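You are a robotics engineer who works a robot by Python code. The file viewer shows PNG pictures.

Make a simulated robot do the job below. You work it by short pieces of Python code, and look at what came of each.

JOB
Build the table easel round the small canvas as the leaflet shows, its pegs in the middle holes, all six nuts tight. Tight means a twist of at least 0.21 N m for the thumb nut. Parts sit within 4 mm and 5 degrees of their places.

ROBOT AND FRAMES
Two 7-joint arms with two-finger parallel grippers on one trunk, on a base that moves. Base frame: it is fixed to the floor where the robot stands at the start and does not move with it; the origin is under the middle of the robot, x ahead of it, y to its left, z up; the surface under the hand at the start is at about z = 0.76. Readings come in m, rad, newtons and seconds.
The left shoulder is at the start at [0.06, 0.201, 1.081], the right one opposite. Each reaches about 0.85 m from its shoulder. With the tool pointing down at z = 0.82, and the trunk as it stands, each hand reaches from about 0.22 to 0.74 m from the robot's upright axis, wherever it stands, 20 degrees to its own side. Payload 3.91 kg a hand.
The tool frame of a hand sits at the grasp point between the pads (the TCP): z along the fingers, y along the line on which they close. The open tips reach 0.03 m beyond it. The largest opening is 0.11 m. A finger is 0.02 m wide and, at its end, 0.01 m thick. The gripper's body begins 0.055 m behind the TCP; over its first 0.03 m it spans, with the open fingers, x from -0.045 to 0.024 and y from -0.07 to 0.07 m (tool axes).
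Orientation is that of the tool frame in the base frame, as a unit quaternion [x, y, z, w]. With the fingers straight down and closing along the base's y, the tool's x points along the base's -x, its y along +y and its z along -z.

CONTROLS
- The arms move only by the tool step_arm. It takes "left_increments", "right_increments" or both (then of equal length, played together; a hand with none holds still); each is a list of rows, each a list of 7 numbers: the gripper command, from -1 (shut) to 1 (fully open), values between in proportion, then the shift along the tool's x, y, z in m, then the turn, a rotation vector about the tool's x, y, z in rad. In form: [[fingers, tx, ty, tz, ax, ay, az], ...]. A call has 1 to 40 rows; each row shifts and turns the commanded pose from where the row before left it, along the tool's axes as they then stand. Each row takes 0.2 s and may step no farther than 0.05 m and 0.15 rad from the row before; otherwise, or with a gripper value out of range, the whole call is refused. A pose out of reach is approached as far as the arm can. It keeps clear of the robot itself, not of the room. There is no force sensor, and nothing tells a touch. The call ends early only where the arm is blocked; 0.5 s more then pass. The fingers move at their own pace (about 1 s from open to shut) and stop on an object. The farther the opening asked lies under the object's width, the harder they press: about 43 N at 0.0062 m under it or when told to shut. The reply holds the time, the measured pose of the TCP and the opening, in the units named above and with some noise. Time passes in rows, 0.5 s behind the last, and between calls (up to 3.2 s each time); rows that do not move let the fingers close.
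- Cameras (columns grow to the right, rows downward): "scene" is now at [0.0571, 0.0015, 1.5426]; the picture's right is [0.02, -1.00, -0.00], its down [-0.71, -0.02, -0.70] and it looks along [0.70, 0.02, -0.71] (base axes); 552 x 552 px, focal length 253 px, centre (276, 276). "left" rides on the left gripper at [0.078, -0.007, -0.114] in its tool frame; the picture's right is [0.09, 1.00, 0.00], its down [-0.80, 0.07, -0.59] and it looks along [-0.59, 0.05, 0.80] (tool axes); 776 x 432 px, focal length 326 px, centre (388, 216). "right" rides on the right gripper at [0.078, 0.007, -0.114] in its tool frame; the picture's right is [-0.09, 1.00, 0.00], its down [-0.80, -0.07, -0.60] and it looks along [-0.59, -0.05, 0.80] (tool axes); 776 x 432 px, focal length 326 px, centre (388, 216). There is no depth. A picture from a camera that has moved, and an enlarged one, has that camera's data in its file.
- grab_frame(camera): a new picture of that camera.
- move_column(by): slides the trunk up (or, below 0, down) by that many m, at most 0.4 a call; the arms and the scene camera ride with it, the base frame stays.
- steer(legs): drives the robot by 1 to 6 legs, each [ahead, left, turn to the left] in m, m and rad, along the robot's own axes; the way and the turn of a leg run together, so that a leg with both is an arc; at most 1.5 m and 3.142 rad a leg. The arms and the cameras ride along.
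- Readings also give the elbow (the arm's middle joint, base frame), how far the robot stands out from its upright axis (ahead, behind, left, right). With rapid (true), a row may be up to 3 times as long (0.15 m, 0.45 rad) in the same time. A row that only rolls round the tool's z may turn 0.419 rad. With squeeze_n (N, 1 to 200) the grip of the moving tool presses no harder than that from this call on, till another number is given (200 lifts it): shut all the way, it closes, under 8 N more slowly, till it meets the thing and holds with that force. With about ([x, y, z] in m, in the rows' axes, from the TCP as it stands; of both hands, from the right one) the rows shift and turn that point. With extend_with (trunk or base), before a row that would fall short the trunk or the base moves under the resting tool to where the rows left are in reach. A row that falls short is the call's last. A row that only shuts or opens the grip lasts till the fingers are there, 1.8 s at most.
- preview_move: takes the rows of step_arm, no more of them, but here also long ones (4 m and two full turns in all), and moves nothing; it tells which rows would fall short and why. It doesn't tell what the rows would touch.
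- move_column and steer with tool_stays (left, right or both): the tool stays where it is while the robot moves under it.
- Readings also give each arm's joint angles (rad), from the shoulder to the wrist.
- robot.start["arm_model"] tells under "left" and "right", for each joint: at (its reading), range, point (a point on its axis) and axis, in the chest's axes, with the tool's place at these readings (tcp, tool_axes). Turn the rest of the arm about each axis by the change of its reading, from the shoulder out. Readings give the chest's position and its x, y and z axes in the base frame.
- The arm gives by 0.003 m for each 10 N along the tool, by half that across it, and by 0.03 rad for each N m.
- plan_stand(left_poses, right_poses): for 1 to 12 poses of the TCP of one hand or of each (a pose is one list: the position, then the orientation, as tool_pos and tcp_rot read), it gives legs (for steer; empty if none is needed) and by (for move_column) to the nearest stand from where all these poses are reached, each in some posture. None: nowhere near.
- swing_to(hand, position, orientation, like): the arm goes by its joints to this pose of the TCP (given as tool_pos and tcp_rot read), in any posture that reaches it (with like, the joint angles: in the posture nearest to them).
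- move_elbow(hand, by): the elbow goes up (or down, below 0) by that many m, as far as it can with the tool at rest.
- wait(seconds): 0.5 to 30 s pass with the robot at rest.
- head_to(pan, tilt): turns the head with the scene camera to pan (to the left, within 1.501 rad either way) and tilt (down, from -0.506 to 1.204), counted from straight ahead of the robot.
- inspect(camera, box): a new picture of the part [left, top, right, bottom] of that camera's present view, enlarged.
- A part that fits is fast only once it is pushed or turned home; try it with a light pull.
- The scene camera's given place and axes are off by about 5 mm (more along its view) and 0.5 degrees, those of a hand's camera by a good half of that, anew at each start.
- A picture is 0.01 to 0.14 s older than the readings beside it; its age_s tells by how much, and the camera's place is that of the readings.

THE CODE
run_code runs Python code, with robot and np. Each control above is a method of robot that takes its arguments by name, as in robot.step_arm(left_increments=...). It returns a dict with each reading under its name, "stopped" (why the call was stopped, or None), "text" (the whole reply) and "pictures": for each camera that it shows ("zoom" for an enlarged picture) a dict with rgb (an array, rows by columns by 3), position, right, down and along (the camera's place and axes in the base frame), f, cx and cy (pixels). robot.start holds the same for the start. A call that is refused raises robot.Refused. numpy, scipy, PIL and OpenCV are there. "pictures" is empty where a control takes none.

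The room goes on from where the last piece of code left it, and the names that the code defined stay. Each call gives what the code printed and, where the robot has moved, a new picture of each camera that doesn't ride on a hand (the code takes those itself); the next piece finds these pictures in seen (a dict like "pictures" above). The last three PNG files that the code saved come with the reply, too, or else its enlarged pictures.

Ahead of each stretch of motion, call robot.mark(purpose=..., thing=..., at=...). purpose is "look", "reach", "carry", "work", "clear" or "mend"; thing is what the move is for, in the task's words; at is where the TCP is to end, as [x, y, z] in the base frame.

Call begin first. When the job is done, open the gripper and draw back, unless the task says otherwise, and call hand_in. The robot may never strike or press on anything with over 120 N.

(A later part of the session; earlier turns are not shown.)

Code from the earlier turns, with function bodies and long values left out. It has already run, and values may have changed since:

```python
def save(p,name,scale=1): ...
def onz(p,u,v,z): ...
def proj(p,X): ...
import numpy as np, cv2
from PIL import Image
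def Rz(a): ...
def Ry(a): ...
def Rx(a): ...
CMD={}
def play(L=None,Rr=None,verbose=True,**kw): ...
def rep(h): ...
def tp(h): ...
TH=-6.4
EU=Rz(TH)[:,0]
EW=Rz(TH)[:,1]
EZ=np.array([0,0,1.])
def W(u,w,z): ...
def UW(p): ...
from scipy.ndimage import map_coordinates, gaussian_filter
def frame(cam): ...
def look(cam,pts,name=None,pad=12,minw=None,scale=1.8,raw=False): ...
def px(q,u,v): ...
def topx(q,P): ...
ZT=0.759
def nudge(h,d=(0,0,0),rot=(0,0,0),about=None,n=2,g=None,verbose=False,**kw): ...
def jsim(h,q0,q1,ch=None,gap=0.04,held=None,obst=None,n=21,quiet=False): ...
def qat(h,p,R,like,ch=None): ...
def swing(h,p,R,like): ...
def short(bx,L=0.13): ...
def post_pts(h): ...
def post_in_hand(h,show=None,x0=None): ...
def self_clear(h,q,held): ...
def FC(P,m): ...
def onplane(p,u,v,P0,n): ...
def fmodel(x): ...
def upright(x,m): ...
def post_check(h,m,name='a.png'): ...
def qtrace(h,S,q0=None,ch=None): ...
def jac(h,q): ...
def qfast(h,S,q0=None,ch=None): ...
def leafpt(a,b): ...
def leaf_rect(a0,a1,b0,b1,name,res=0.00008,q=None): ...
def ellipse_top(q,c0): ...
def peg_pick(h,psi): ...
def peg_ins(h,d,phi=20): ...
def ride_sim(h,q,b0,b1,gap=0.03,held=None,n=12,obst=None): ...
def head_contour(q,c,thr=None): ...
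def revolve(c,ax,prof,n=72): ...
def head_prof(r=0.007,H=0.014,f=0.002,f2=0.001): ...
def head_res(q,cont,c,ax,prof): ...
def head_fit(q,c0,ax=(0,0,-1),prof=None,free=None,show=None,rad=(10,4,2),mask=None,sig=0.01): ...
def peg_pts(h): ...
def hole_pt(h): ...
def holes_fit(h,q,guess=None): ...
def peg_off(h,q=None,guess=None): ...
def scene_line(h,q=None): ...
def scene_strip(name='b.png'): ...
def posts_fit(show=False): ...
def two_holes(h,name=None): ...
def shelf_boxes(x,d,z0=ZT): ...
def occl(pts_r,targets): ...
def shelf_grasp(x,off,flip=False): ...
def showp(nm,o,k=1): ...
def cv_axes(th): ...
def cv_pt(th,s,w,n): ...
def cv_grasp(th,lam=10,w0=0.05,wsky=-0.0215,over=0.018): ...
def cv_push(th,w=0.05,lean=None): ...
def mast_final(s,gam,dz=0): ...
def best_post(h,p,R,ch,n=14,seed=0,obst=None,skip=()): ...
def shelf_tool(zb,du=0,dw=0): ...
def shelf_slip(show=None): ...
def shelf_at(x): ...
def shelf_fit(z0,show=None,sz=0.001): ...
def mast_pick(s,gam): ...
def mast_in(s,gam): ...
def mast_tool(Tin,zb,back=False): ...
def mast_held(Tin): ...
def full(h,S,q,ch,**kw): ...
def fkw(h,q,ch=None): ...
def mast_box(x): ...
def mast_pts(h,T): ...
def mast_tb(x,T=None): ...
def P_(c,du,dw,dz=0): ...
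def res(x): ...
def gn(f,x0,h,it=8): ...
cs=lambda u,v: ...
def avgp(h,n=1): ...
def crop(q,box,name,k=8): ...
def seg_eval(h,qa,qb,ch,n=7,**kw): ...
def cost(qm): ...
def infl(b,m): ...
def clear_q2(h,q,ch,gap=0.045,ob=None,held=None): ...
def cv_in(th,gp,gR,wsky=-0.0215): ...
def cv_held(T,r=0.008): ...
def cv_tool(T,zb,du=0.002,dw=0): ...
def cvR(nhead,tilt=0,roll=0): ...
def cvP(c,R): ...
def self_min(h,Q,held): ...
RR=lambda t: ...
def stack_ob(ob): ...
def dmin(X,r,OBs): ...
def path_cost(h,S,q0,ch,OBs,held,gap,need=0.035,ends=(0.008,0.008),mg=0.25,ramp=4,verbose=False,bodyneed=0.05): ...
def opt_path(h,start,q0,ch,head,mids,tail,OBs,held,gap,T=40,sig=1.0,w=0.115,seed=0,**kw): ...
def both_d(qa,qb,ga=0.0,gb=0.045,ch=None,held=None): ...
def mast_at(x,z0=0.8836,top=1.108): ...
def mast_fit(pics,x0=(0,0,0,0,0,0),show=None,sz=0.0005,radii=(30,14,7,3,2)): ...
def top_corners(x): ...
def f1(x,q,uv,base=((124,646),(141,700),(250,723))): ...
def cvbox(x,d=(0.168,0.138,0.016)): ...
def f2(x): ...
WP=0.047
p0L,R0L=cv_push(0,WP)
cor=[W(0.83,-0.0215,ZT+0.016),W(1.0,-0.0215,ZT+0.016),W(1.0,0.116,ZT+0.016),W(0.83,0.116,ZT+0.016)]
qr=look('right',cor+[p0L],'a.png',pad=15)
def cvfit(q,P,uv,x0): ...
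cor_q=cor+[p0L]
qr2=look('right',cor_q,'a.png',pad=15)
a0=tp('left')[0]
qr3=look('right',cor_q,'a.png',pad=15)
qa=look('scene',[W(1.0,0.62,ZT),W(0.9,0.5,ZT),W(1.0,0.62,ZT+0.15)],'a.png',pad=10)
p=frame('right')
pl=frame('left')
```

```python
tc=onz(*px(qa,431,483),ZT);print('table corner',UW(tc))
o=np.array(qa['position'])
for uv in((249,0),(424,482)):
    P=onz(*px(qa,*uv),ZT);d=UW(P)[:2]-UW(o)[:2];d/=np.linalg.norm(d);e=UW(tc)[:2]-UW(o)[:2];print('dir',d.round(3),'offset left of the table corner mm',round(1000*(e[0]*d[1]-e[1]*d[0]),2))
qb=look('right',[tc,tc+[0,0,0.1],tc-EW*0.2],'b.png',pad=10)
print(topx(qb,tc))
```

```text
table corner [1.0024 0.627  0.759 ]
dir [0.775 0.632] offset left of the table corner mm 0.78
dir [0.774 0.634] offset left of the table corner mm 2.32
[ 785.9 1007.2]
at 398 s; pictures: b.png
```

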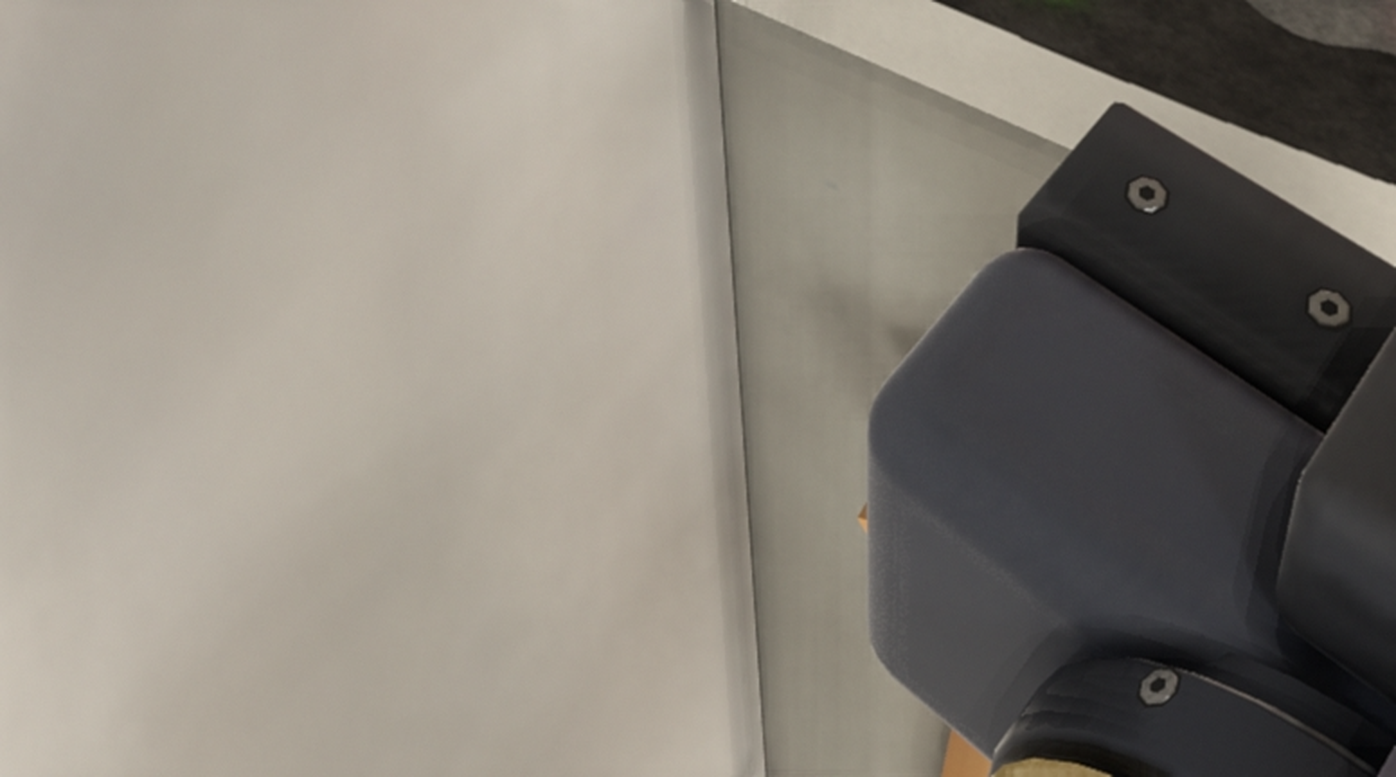

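```python
allp={k:v for k,v in globals().items() if isinstance(v,dict) and 'rgb' in v and 'position' in v}
for nm in('T0','T1','T2','T3','T6','PREF','PQ','QP','QH','QS','QT'):
    for k,v in globals()[nm].items(): allp[nm+k]=v
cand=[]
for k,v in allp.items():
    try:
        uv=np.ravel(proj(v,tc));H,Wd=np.asarray(v['rgb']).shape[:2];dep=(tc-np.array(v['position']))@np.array(v['along'])
        if dep>0 and 5<uv[0]<Wd-5 and 5<uv[1]<H-5:
            d=UW(tc)[:2]-UW(np.array(v['position']))[:2];d/=np.linalg.norm(d);print(k,np.round(v['position'],2),'mm/px',round(1000*dep/v['f'],2),'dir',d.round(2),uv.round());cand.append(k)
    except Exception as e: pass
```

```text
Z0 [0.06 0.   1.54] mm/px 2.56 dir [0.84 0.55] [ 98. 161.]
L0 [0.36 0.08 1.21] mm/px 2.48 dir [0.79 0.62] [538. 347.]
S0 [0.06 0.   1.54] mm/px 5.05 dir [0.84 0.55] [180. 241.]
S1 [0.25 0.1  1.6 ] mm/px 4.68 dir [0.84 0.55] [192. 277.]
L1 [0.55 0.18 1.27] mm/px 2.25 dir [0.77 0.64] [516. 275.]
R1 [ 0.52 -0.08  1.21] mm/px 2.03 dir [0.59 0.81] [705. 280.]
lb [0.55 0.18 1.27] mm/px 0.79 dir [0.77 0.64] [769. 350.]
refp [0.25 0.1  1.6 ] mm/px 1.23 dir [0.84 0.55] [ 9. 17.]
L2 [0.67 0.36 1.26] mm/px 1.83 dir [0.88 0.47] [541. 191.]
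la [0.67 0.36 1.27] mm/px 0.64 dir [0.89 0.46] [666. 382.]
L2c [0.67 0.36 1.27] mm/px 1.84 dir [0.89 0.46] [542. 193.]
L3 [0.66 0.45 1.01] mm/px 1.39 dir [0.97 0.25] [411. 331.]
L3c [0.66 0.45 1.02] mm/px 1.39 dir [0.97 0.25] [412. 332.]
L4 [0.67 0.47 0.91] mm/px 1.13 dir [0.98 0.21] [409. 407.]
L5 [0.58 0.29 1.21] mm/px 2.04 dir [0.86 0.51] [472. 280.]
sb2 [0.24 0.1  1.61] mm/px 1.28 dir [0.84 0.54] [ 14. 229.]
L9 [0.54 0.46 0.99] mm/px 1.5 dir [0.98 0.21] [459. 411.]
R9 [0.8  0.1  0.99] mm/px 1.42 dir [0.45 0.89] [270. 376.]
qa [0.43 0.1  1.61] mm/px 0.71 dir [0.78 0.63] [239. 268.]
qR_ [ 0.86 -0.1   0.88] mm/px 0.67 dir [0.21 0.98] [359. 325.]
QBAR3 [0.41 0.05 1.61] mm/px 0.71 dir [0.75 0.66] [ 40. 173.]
qR1 [ 0.87 -0.04  0.84] mm/px 0.63 dir [0.22 0.98] [276. 235.]
qR3 [ 0.87 -0.04  0.88] mm/px 0.81 dir [0.22 0.98] [306. 236.]
T1s_leaf [0.25 0.1  1.6 ] mm/px 1.23 dir [0.84 0.55] [ 9. 17.]
T1l_back [0.55 0.18 1.27] mm/px 0.78 dir [0.77 0.64] [766. 345.]
T2l_a [0.67 0.36 1.26] mm/px 0.64 dir [0.88 0.47] [664. 377.]
T2s_back [0.25 0.1  1.6 ] mm/px 1.27 dir [0.84 0.55] [  9. 228.]
T2l_scr [0.67 0.36 1.26] mm/px 1.09 dir [0.88 0.47] [643.  82.]
PQR [ 0.86 -0.1   0.88] mm/px 0.67 dir [0.21 0.98] [359. 325.]
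at 398 s; pictures: none, as the robot has not moved
```

```python
for k,nm in(('qR1','a.png'),('qR_','b.png'),('L3','c.png')):
    v=allp[k];uv=np.ravel(proj(v,tc));b=(int(uv[0])-70,int(uv[1])-50,int(uv[0])+70,int(uv[1])+50);print(k,b)
    a=np.asarray(v['rgb']).astype(float);im=Image.fromarray(a.astype(np.uint8)).crop(b);a=np.asarray(im).astype(float);lo,hi=np.percentile(a[a>0],[1,99]);Image.fromarray(np.clip((a-lo)/(hi-lo)*255,0,255).astype(np.uint8)).resize((980,700),Image.LANCZOS).save(nm)
```

```text
qR1 (205, 184, 345, 284)
qR_ (289, 275, 429, 375)
L3 (341, 280, 481, 380)
at 398 s; pictures: a.png, b.png, c.png
```

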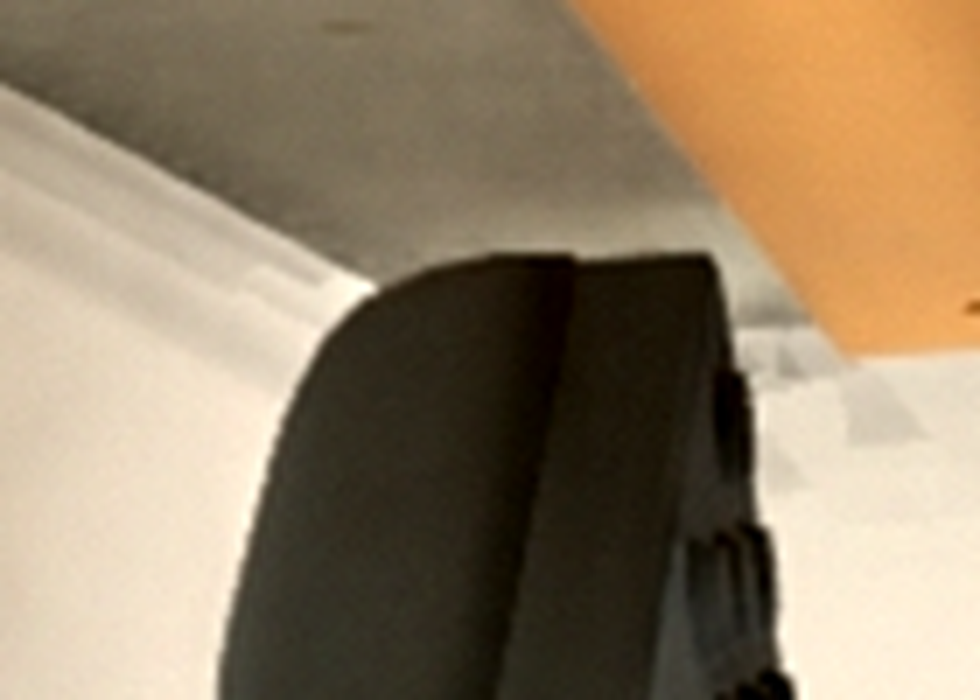

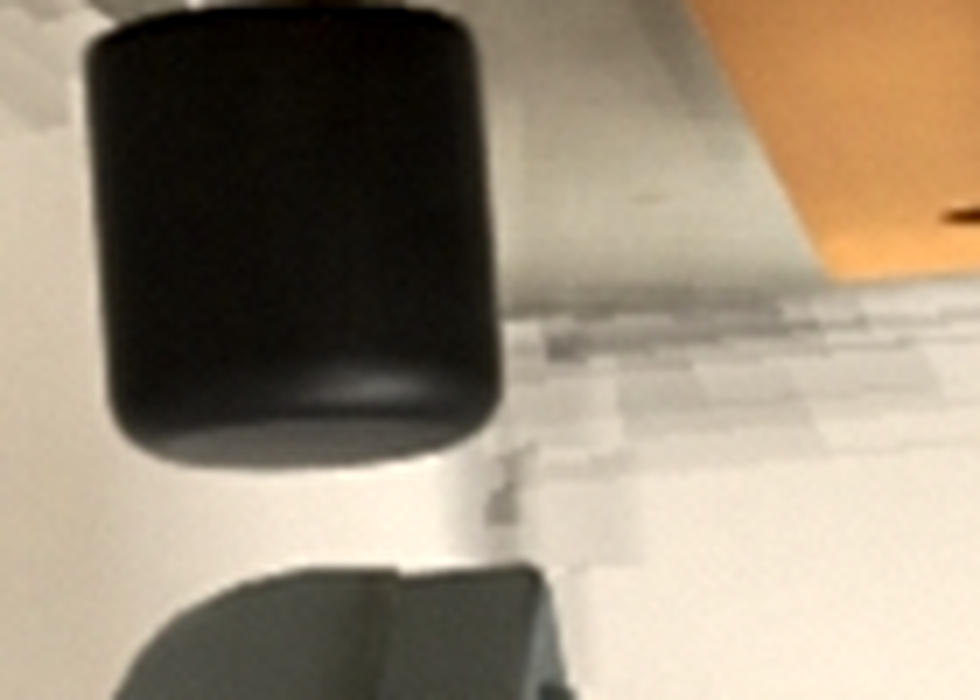

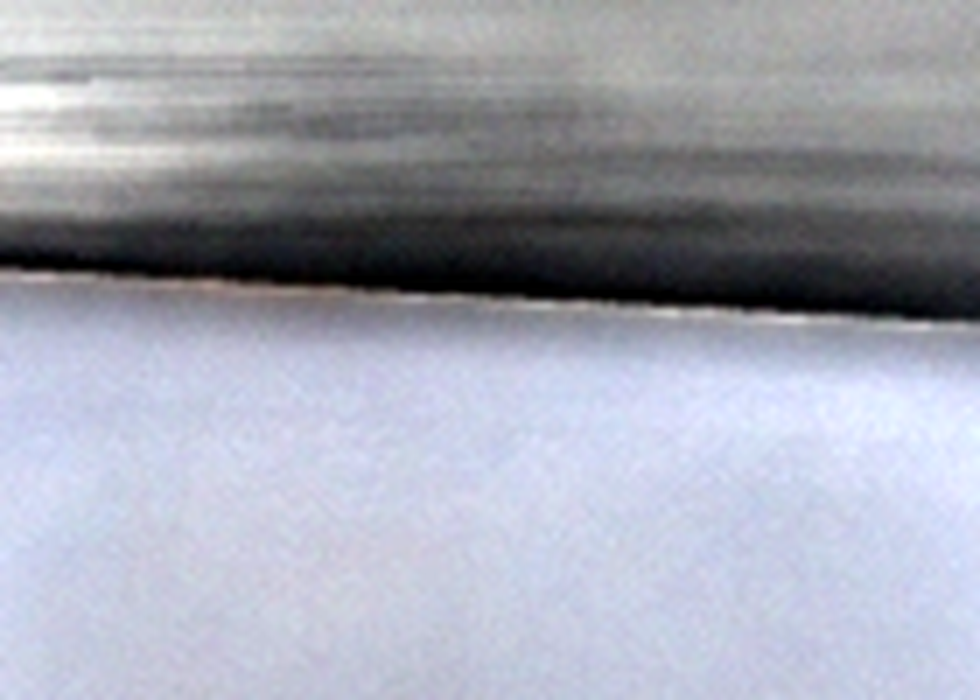

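```python
BX={}
for k,nm,hw in(('qR3','a.png',100),('R9','b.png',50),('T2l_a','c.png',70)):
    v=allp[k];uv=np.ravel(proj(v,tc));b=(int(uv[0])-hw,int(uv[1])-int(hw*5/7),int(uv[0])+hw,int(uv[1])+int(hw*5/7));print(k,b);BX[k]=b
    a=np.asarray(v['rgb']).astype(float);im=Image.fromarray(a.astype(np.uint8)).crop(b);a=np.asarray(im).astype(float);lo,hi=np.percentile(a[a>0],[1,99]);Image.fromarray(np.clip((a-lo)/(hi-lo)*255,0,255).astype(np.uint8)).resize((980,700),Image.LANCZOS).save(nm)
```

```text
qR3 (206, 165, 406, 307)
R9 (219, 341, 319, 411)
T2l_a (594, 326, 734, 426)
at 398 s; pictures: a.png, b.png, c.png
```

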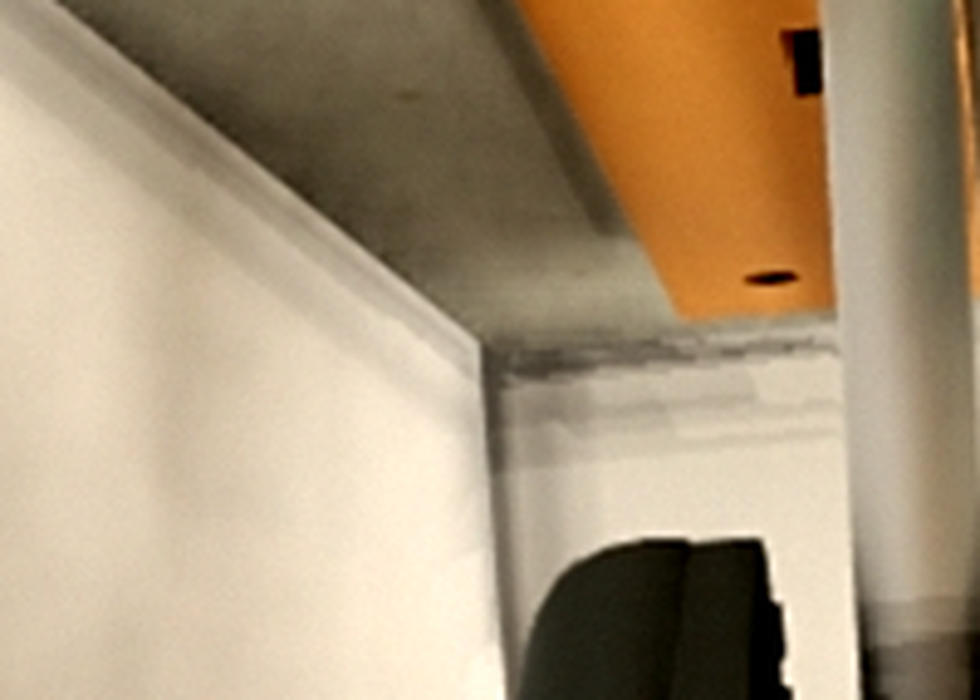

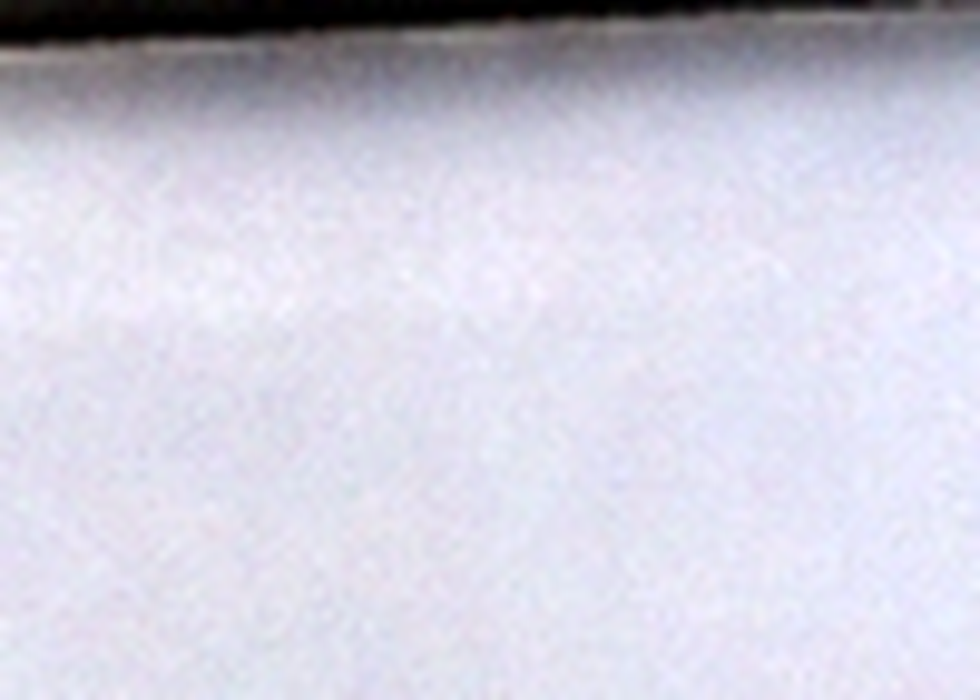

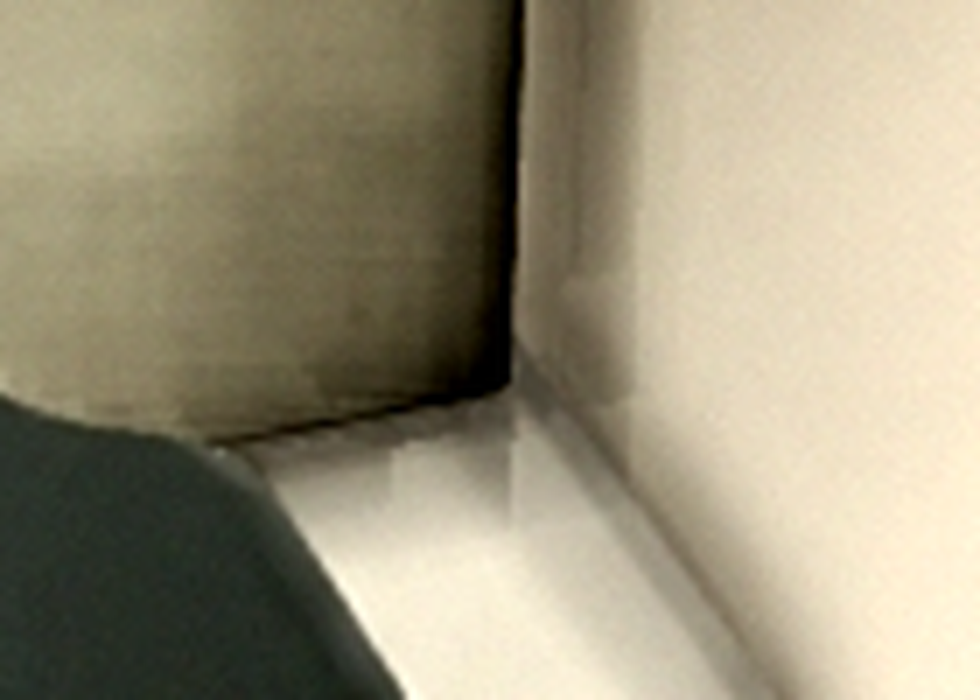

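```python
xc3=cvfit(qr3,[(1,-1,1),(-1,-1,1),(1,1,1),(1,-1,0),(-1,-1,0)],[(260,50),(1031,254),(297,459),(300,22),(1038,203)],[0.917,0.046,0.7608,0])
a0=tp('left')[0]
nudge('left',EU*0.005,n=2);rep('left');print('moved',((tp('left')[0]-a0)@EU*1000).round(2))
qr4=look('right',cor_q,'a.png',pad=15)
```

```text
[0.925  0.0477 0.7594 0.4698] [-6.3  1.9  2.1  0.4 -0.6 -0.8 -6.7  0.6  5.   1.5 -7. ]
left pos [ 0.8381 -0.0463  0.7915] err mm [-2.0914  0.6478 -0.0898] rot err deg [ 0.34  0.3  -0.14] gap 0.0001 q [-0.47  1.66  0.35  0.86 -0.67  1.11 -0.76] elb [0.731 0.168 1.167] t 398.6
moved 2.8
at 399 s; pictures: scene, a.png
```

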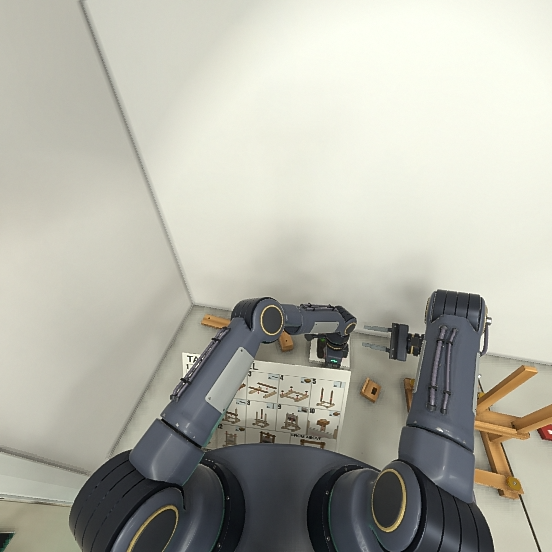

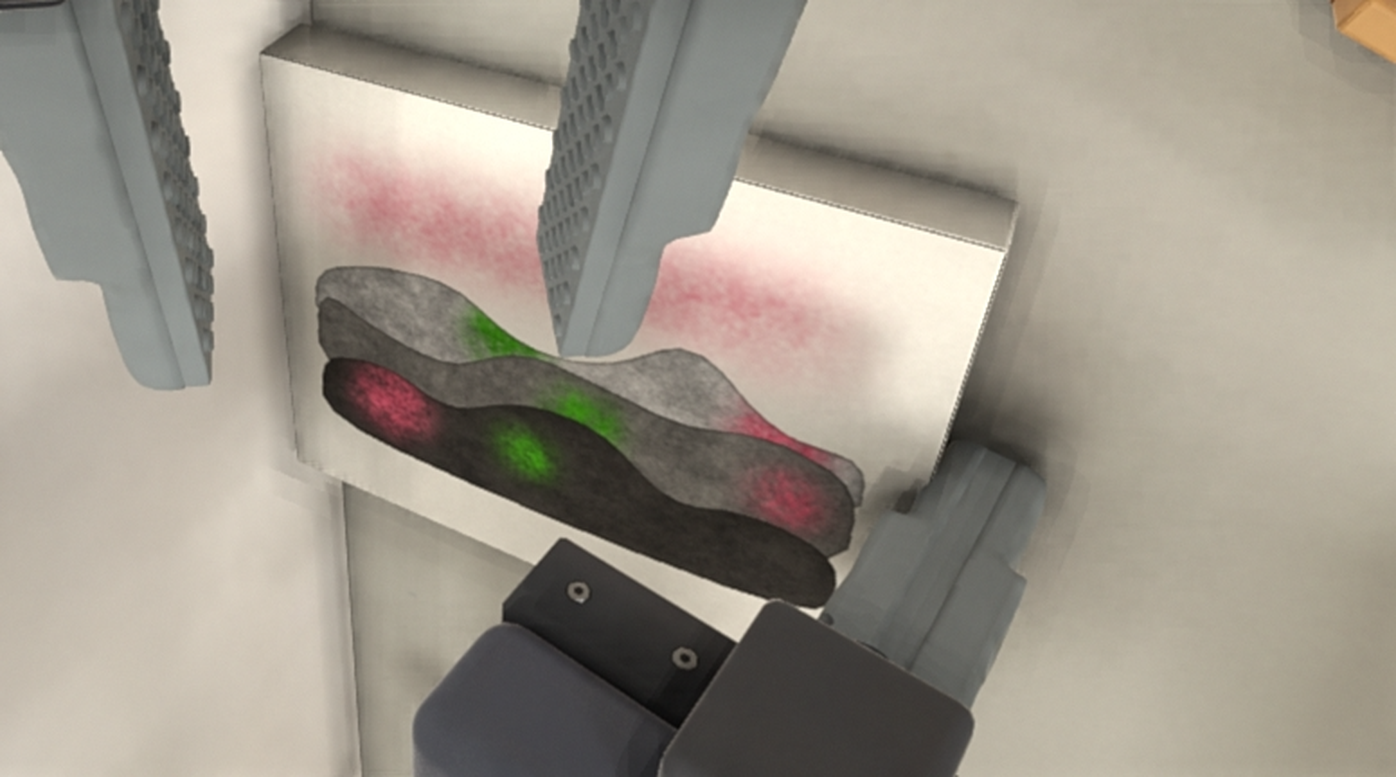

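```python
def ortho_uw(q,z,u0,u1,w0,w1,res=0.0002):
    U,Wv=np.meshgrid(np.arange(u0,u1,res),np.arange(w1,w0,-res));P=U.reshape(-1,1)*EU+Wv.reshape(-1,1)*EW+[0,0,z]
    uv=proj(q,P);a=np.asarray(q['rgb']).astype(np.float32)
    return np.stack([map_coordinates(a[...,k],[uv[:,1]-.5,uv[:,0]-.5],order=1) for k in range(3)],-1).reshape(U.shape+(3,)).astype(np.uint8)
ims=[ortho_uw(q_,0.7778,0.82,1.03,-0.035,0.125,0.0003) for q_ in(qr,qr2,qr3,qr4)]
Image.fromarray(np.vstack([np.hstack(ims[:2]),np.hstack(ims[2:])])).save('a.png')
p=look('left',[W(0.80,0.13,ZT),W(1.01,-0.03,ZT+0.02),W(1.01,0.13,ZT)],'b.png',pad=10)
p=look('scene',[W(0.80,0.13,ZT),W(1.01,-0.03,ZT+0.02),W(1.01,0.13,ZT)],'c.png',pad=3)
```

```text
at 399 s; pictures: a.png, b.png, c.png
```

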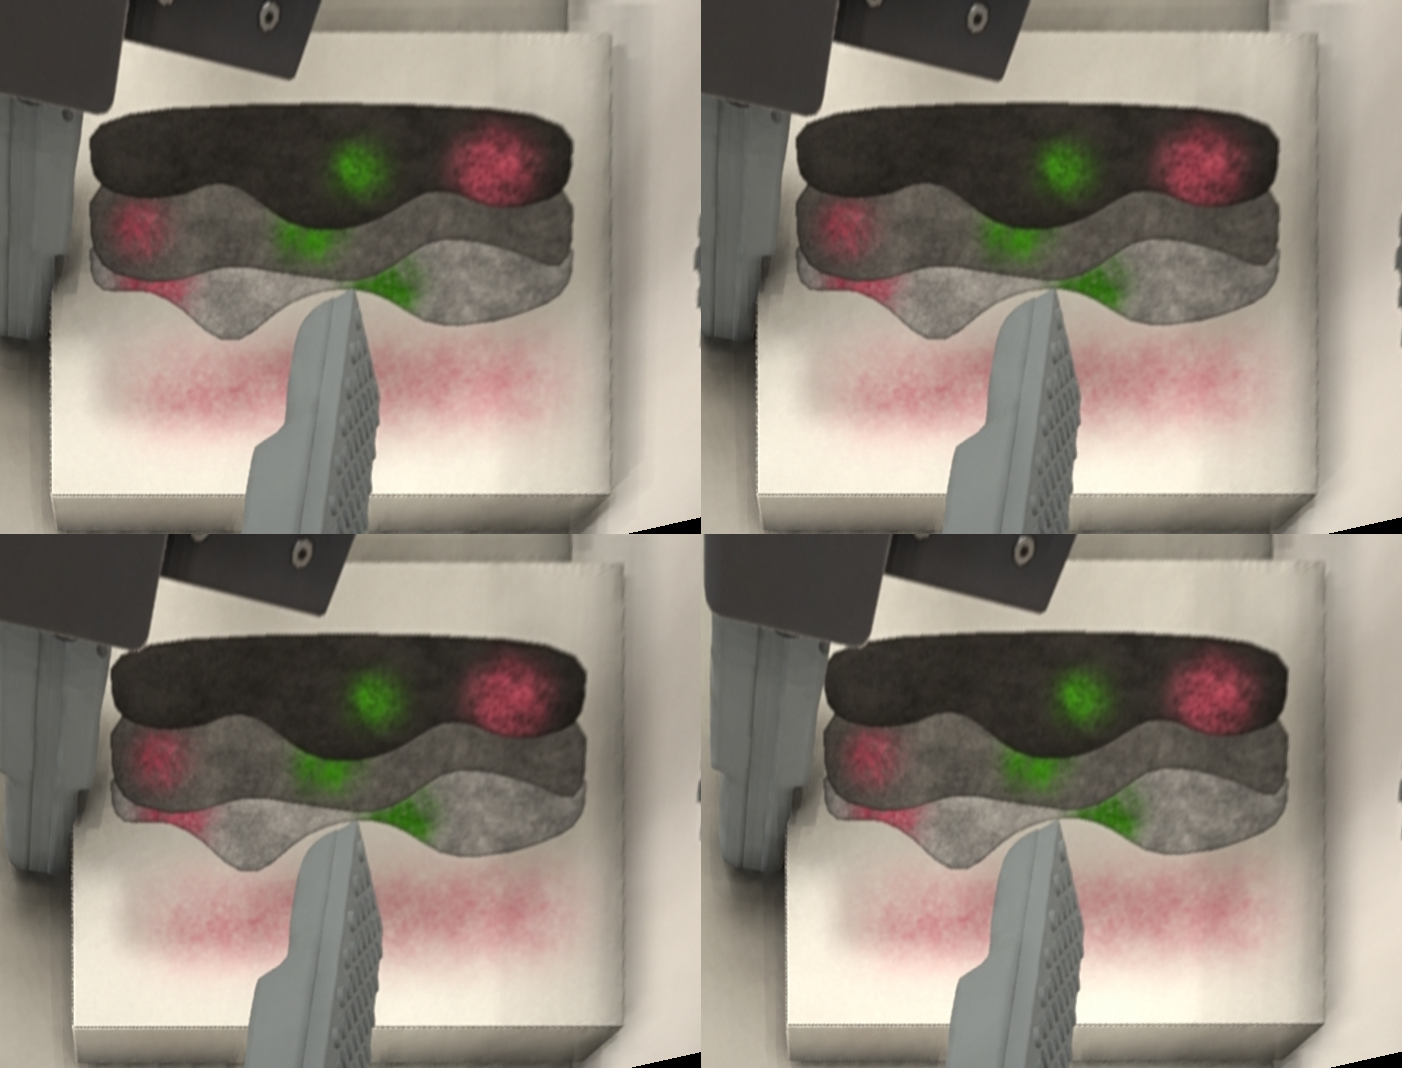

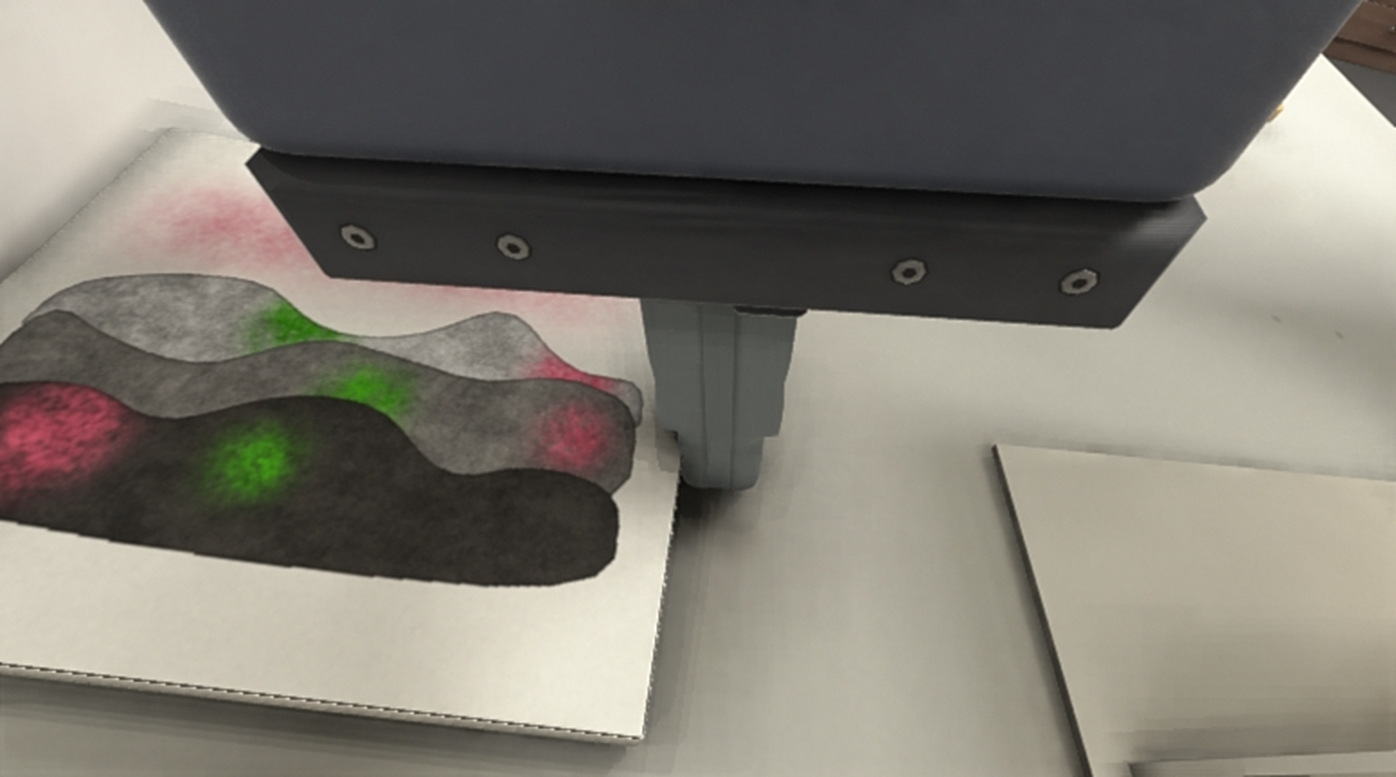

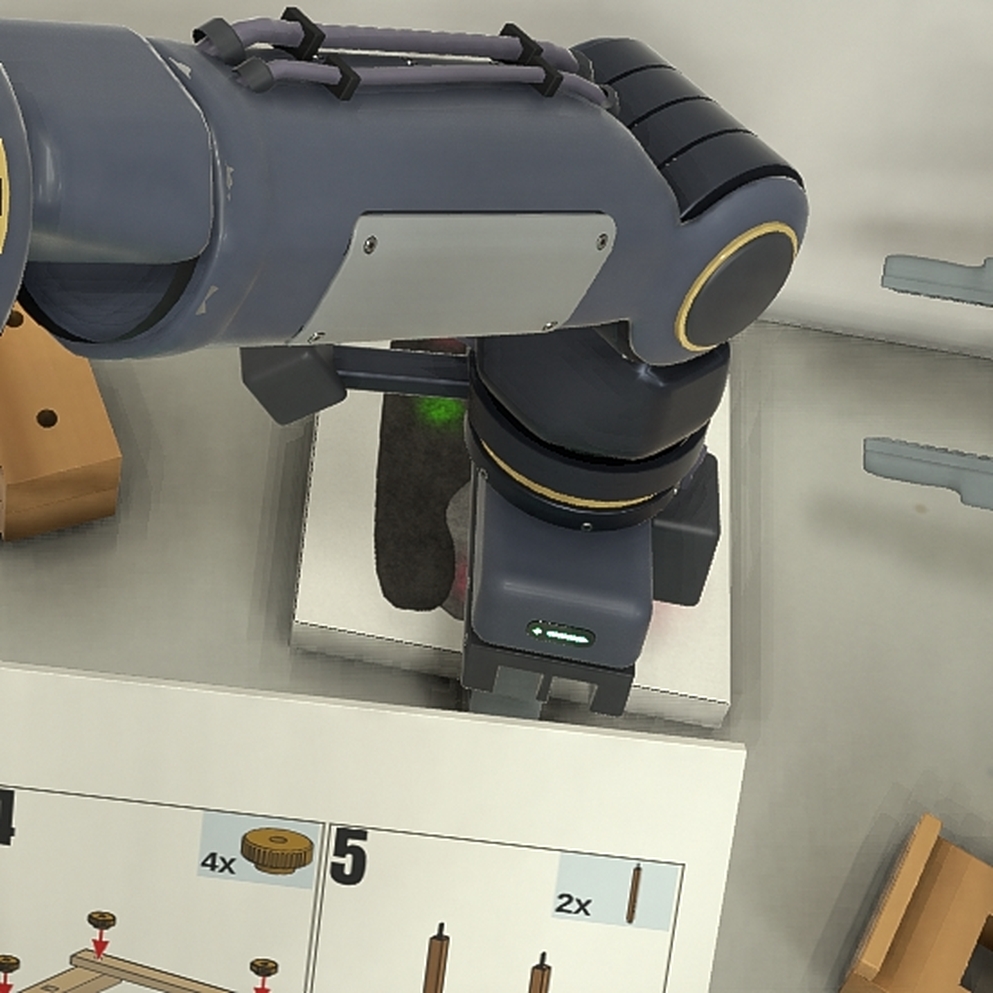

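```python
UWALL=1.0068
def cv_arc(th):
    p_,R_=cv_push(th,WP);e,nn=cv_axes(th);return p_-e*(0.0058-0.0028*th/55)-EZ*0.001,R_,-1
print(CMD['left'][0],cv_arc(0)[0])
SL=[cv_arc(t) for t in(1.5,4,7,10.5,14,18,22)]
r=play(SL,None)
cor_q=[W(0.84,-0.0215,ZT+0.08),W(1.01,-0.0215,ZT),W(1.01,0.116,ZT+0.016),W(0.84,0.116,ZT+0.1),W(0.84,-0.0215,ZT)]
qr5=look('right',cor_q,'a.png',pad=15)
p=frame('left');save(p,'b.png',1.6)
```

```text
[ 0.8402 -0.0469  0.7916] [ 0.8393 -0.0468  0.7916]
left pos [ 0.8403 -0.0472  0.8529] err mm [-1.6925 -0.0502  0.229 ] rot err deg [-0.25 -0.07  0.24] gap 0.0001 q [-0.53  1.44  0.29  1.13 -0.74  0.94 -0.59] elb [0.72  0.177 1.242] t 400.6
at 401 s; pictures: scene, a.png, b.png
```

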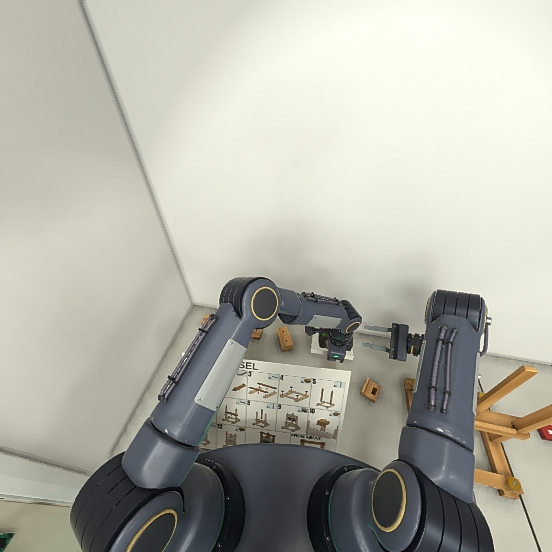

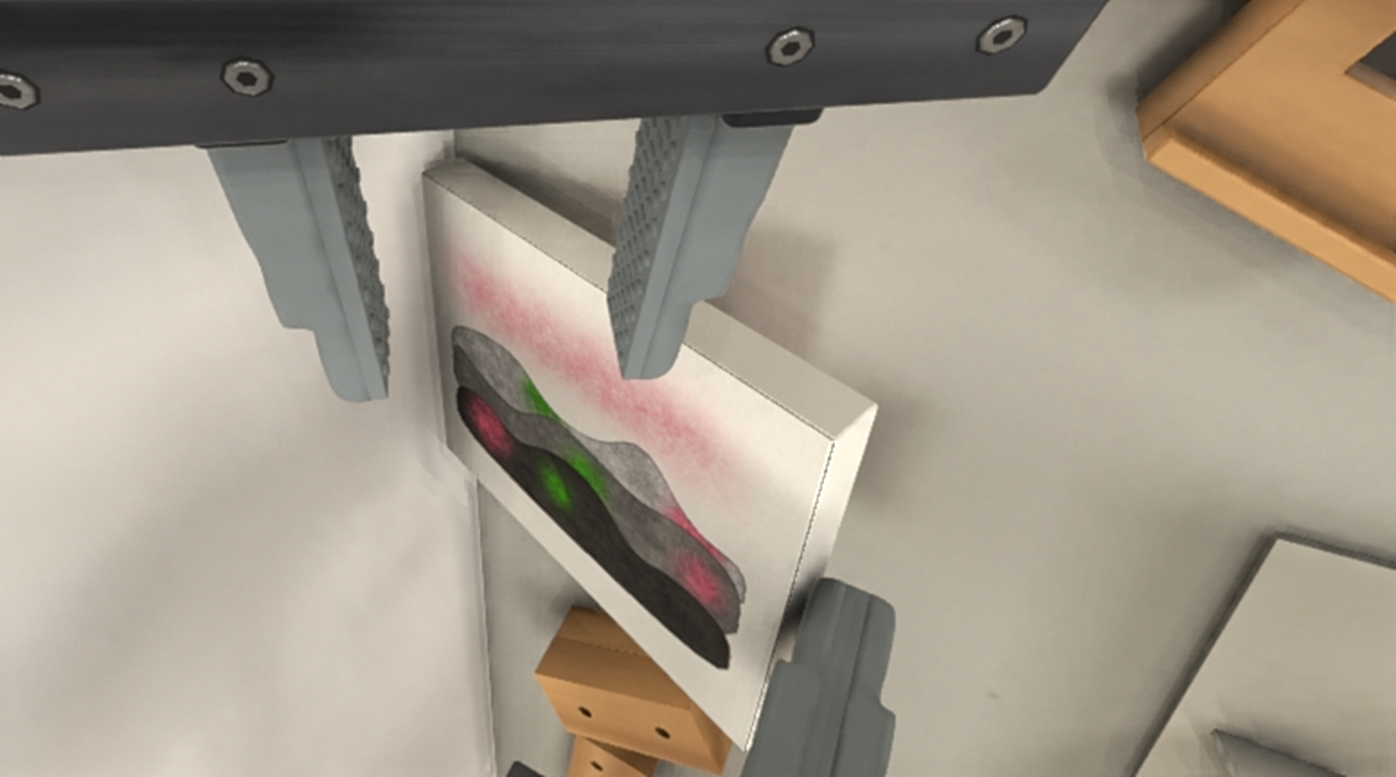

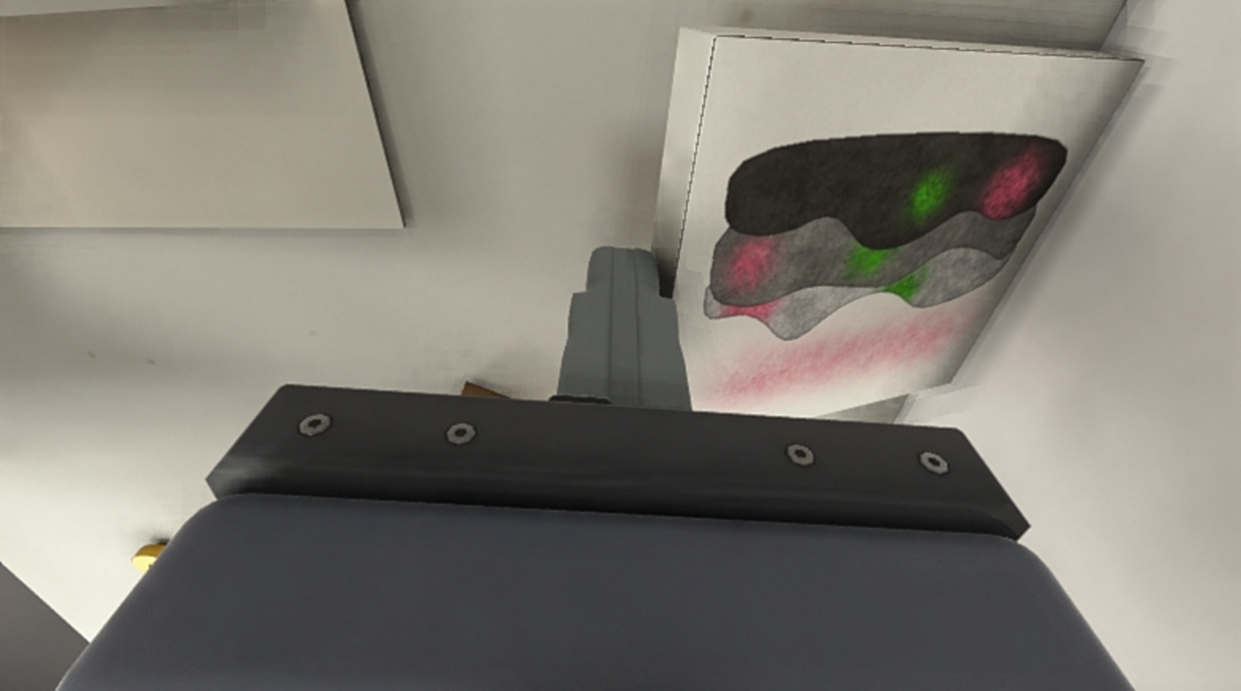

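```python
def cv3(x):
    """x: u,w,z of the far back edge's middle, theta, yaw, twist, length"""
    R=Rz(TH+x[4])@Ry(x[3])@Rx(x[5]);return W(x[0],x[1],x[2]),-R[:,0],R[:,1],R[:,2],x[6]
def cv3fit(q,obs,x0,sL=0.01):
    def f(x):
        o,e,w_,n,L=cv3(x);return np.r_[np.ravel([np.ravel(topx(q,o+e*s*L+w_*b*0.0693+n*h*0.017))-uv for (s,b,h),uv in obs]),(x[6]-0.168)/sL,x[5]/0.5]
    x=gn(f,x0,[1e-3]*3+[0.3]*3+[1e-3]);print(x.round(4),f(x).round(1));return x
x5=cv3fit(qr5,[((0,-1,1),(423,174)),((0,-1,0),(460,157)),((1,-1,1),(834,441)),((1,-1,0),(877,405)),((1,1,1),(745,748)),((0,1,1),(447,449))],[1.0,0.046,0.76,22,0,0,0.165])
o,e,w_,n,L=cv3(x5);a,A=tp('left')
for yy,zz in((0.009,0.027),(0.006,0.03),(0,0.03)):
    P=a+A[:,1]*yy+A[:,2]*zz-o;print(yy,zz,'s,w,n',np.round([P@e,P@w_,P@n],4))
```

```text
[ 0.9999  0.0464  0.7619 21.3575 -0.1212 -0.1862  0.1604] [-1.5 -0.5  1.   1.4  0.5  0.   0.  -0.6 -0.7  0.4  0.6 -0.8 -0.8 -0.4]
0.009 0.027 s,w,n [0.1617 0.0007 0.0059]
0.006 0.03 s,w,n [0.1634 0.0007 0.002 ]
0 0.03 s,w,n [ 0.1689  0.0006 -0.0002]
at 401 s; pictures: none, as the robot has not moved
```

```python
def cv_arc(th):
    p_,R_=cv_push(th,WP);e,nn=cv_axes(th);return p_-e*np.interp(th,[22,55],[0.0047,0.0018])-EZ*0.001+nn*np.interp(th,[22,55],[0,0.001]),R_,-1
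SL=[cv_arc(t) for t in(25,29,33.5,38,42.5,47,51,54,55.5)]
r=play(SL,None)
cor_q=[W(0.88,-0.0215,ZT+0.15),W(1.01,-0.0215,ZT),W(1.01,0.116,ZT+0.016),W(0.88,0.116,ZT+0.15),W(0.9,-0.0215,ZT)]
qr6=look('right',cor_q,'a.png',pad=15)
p=frame('left');save(p,'b.png',1.6);pl6=p
```

```text
left pos [ 0.89   -0.0537  0.9264] err mm [ 1.3224 -1.3136  0.8469] rot err deg [0.03 0.08 0.1 ] gap 0.0001 q [-0.62  1.28  0.2   1.19 -0.84  0.84 -0.49] elb [0.697 0.179 1.293] t 402.7
at 403 s; pictures: scene, a.png, b.png
```

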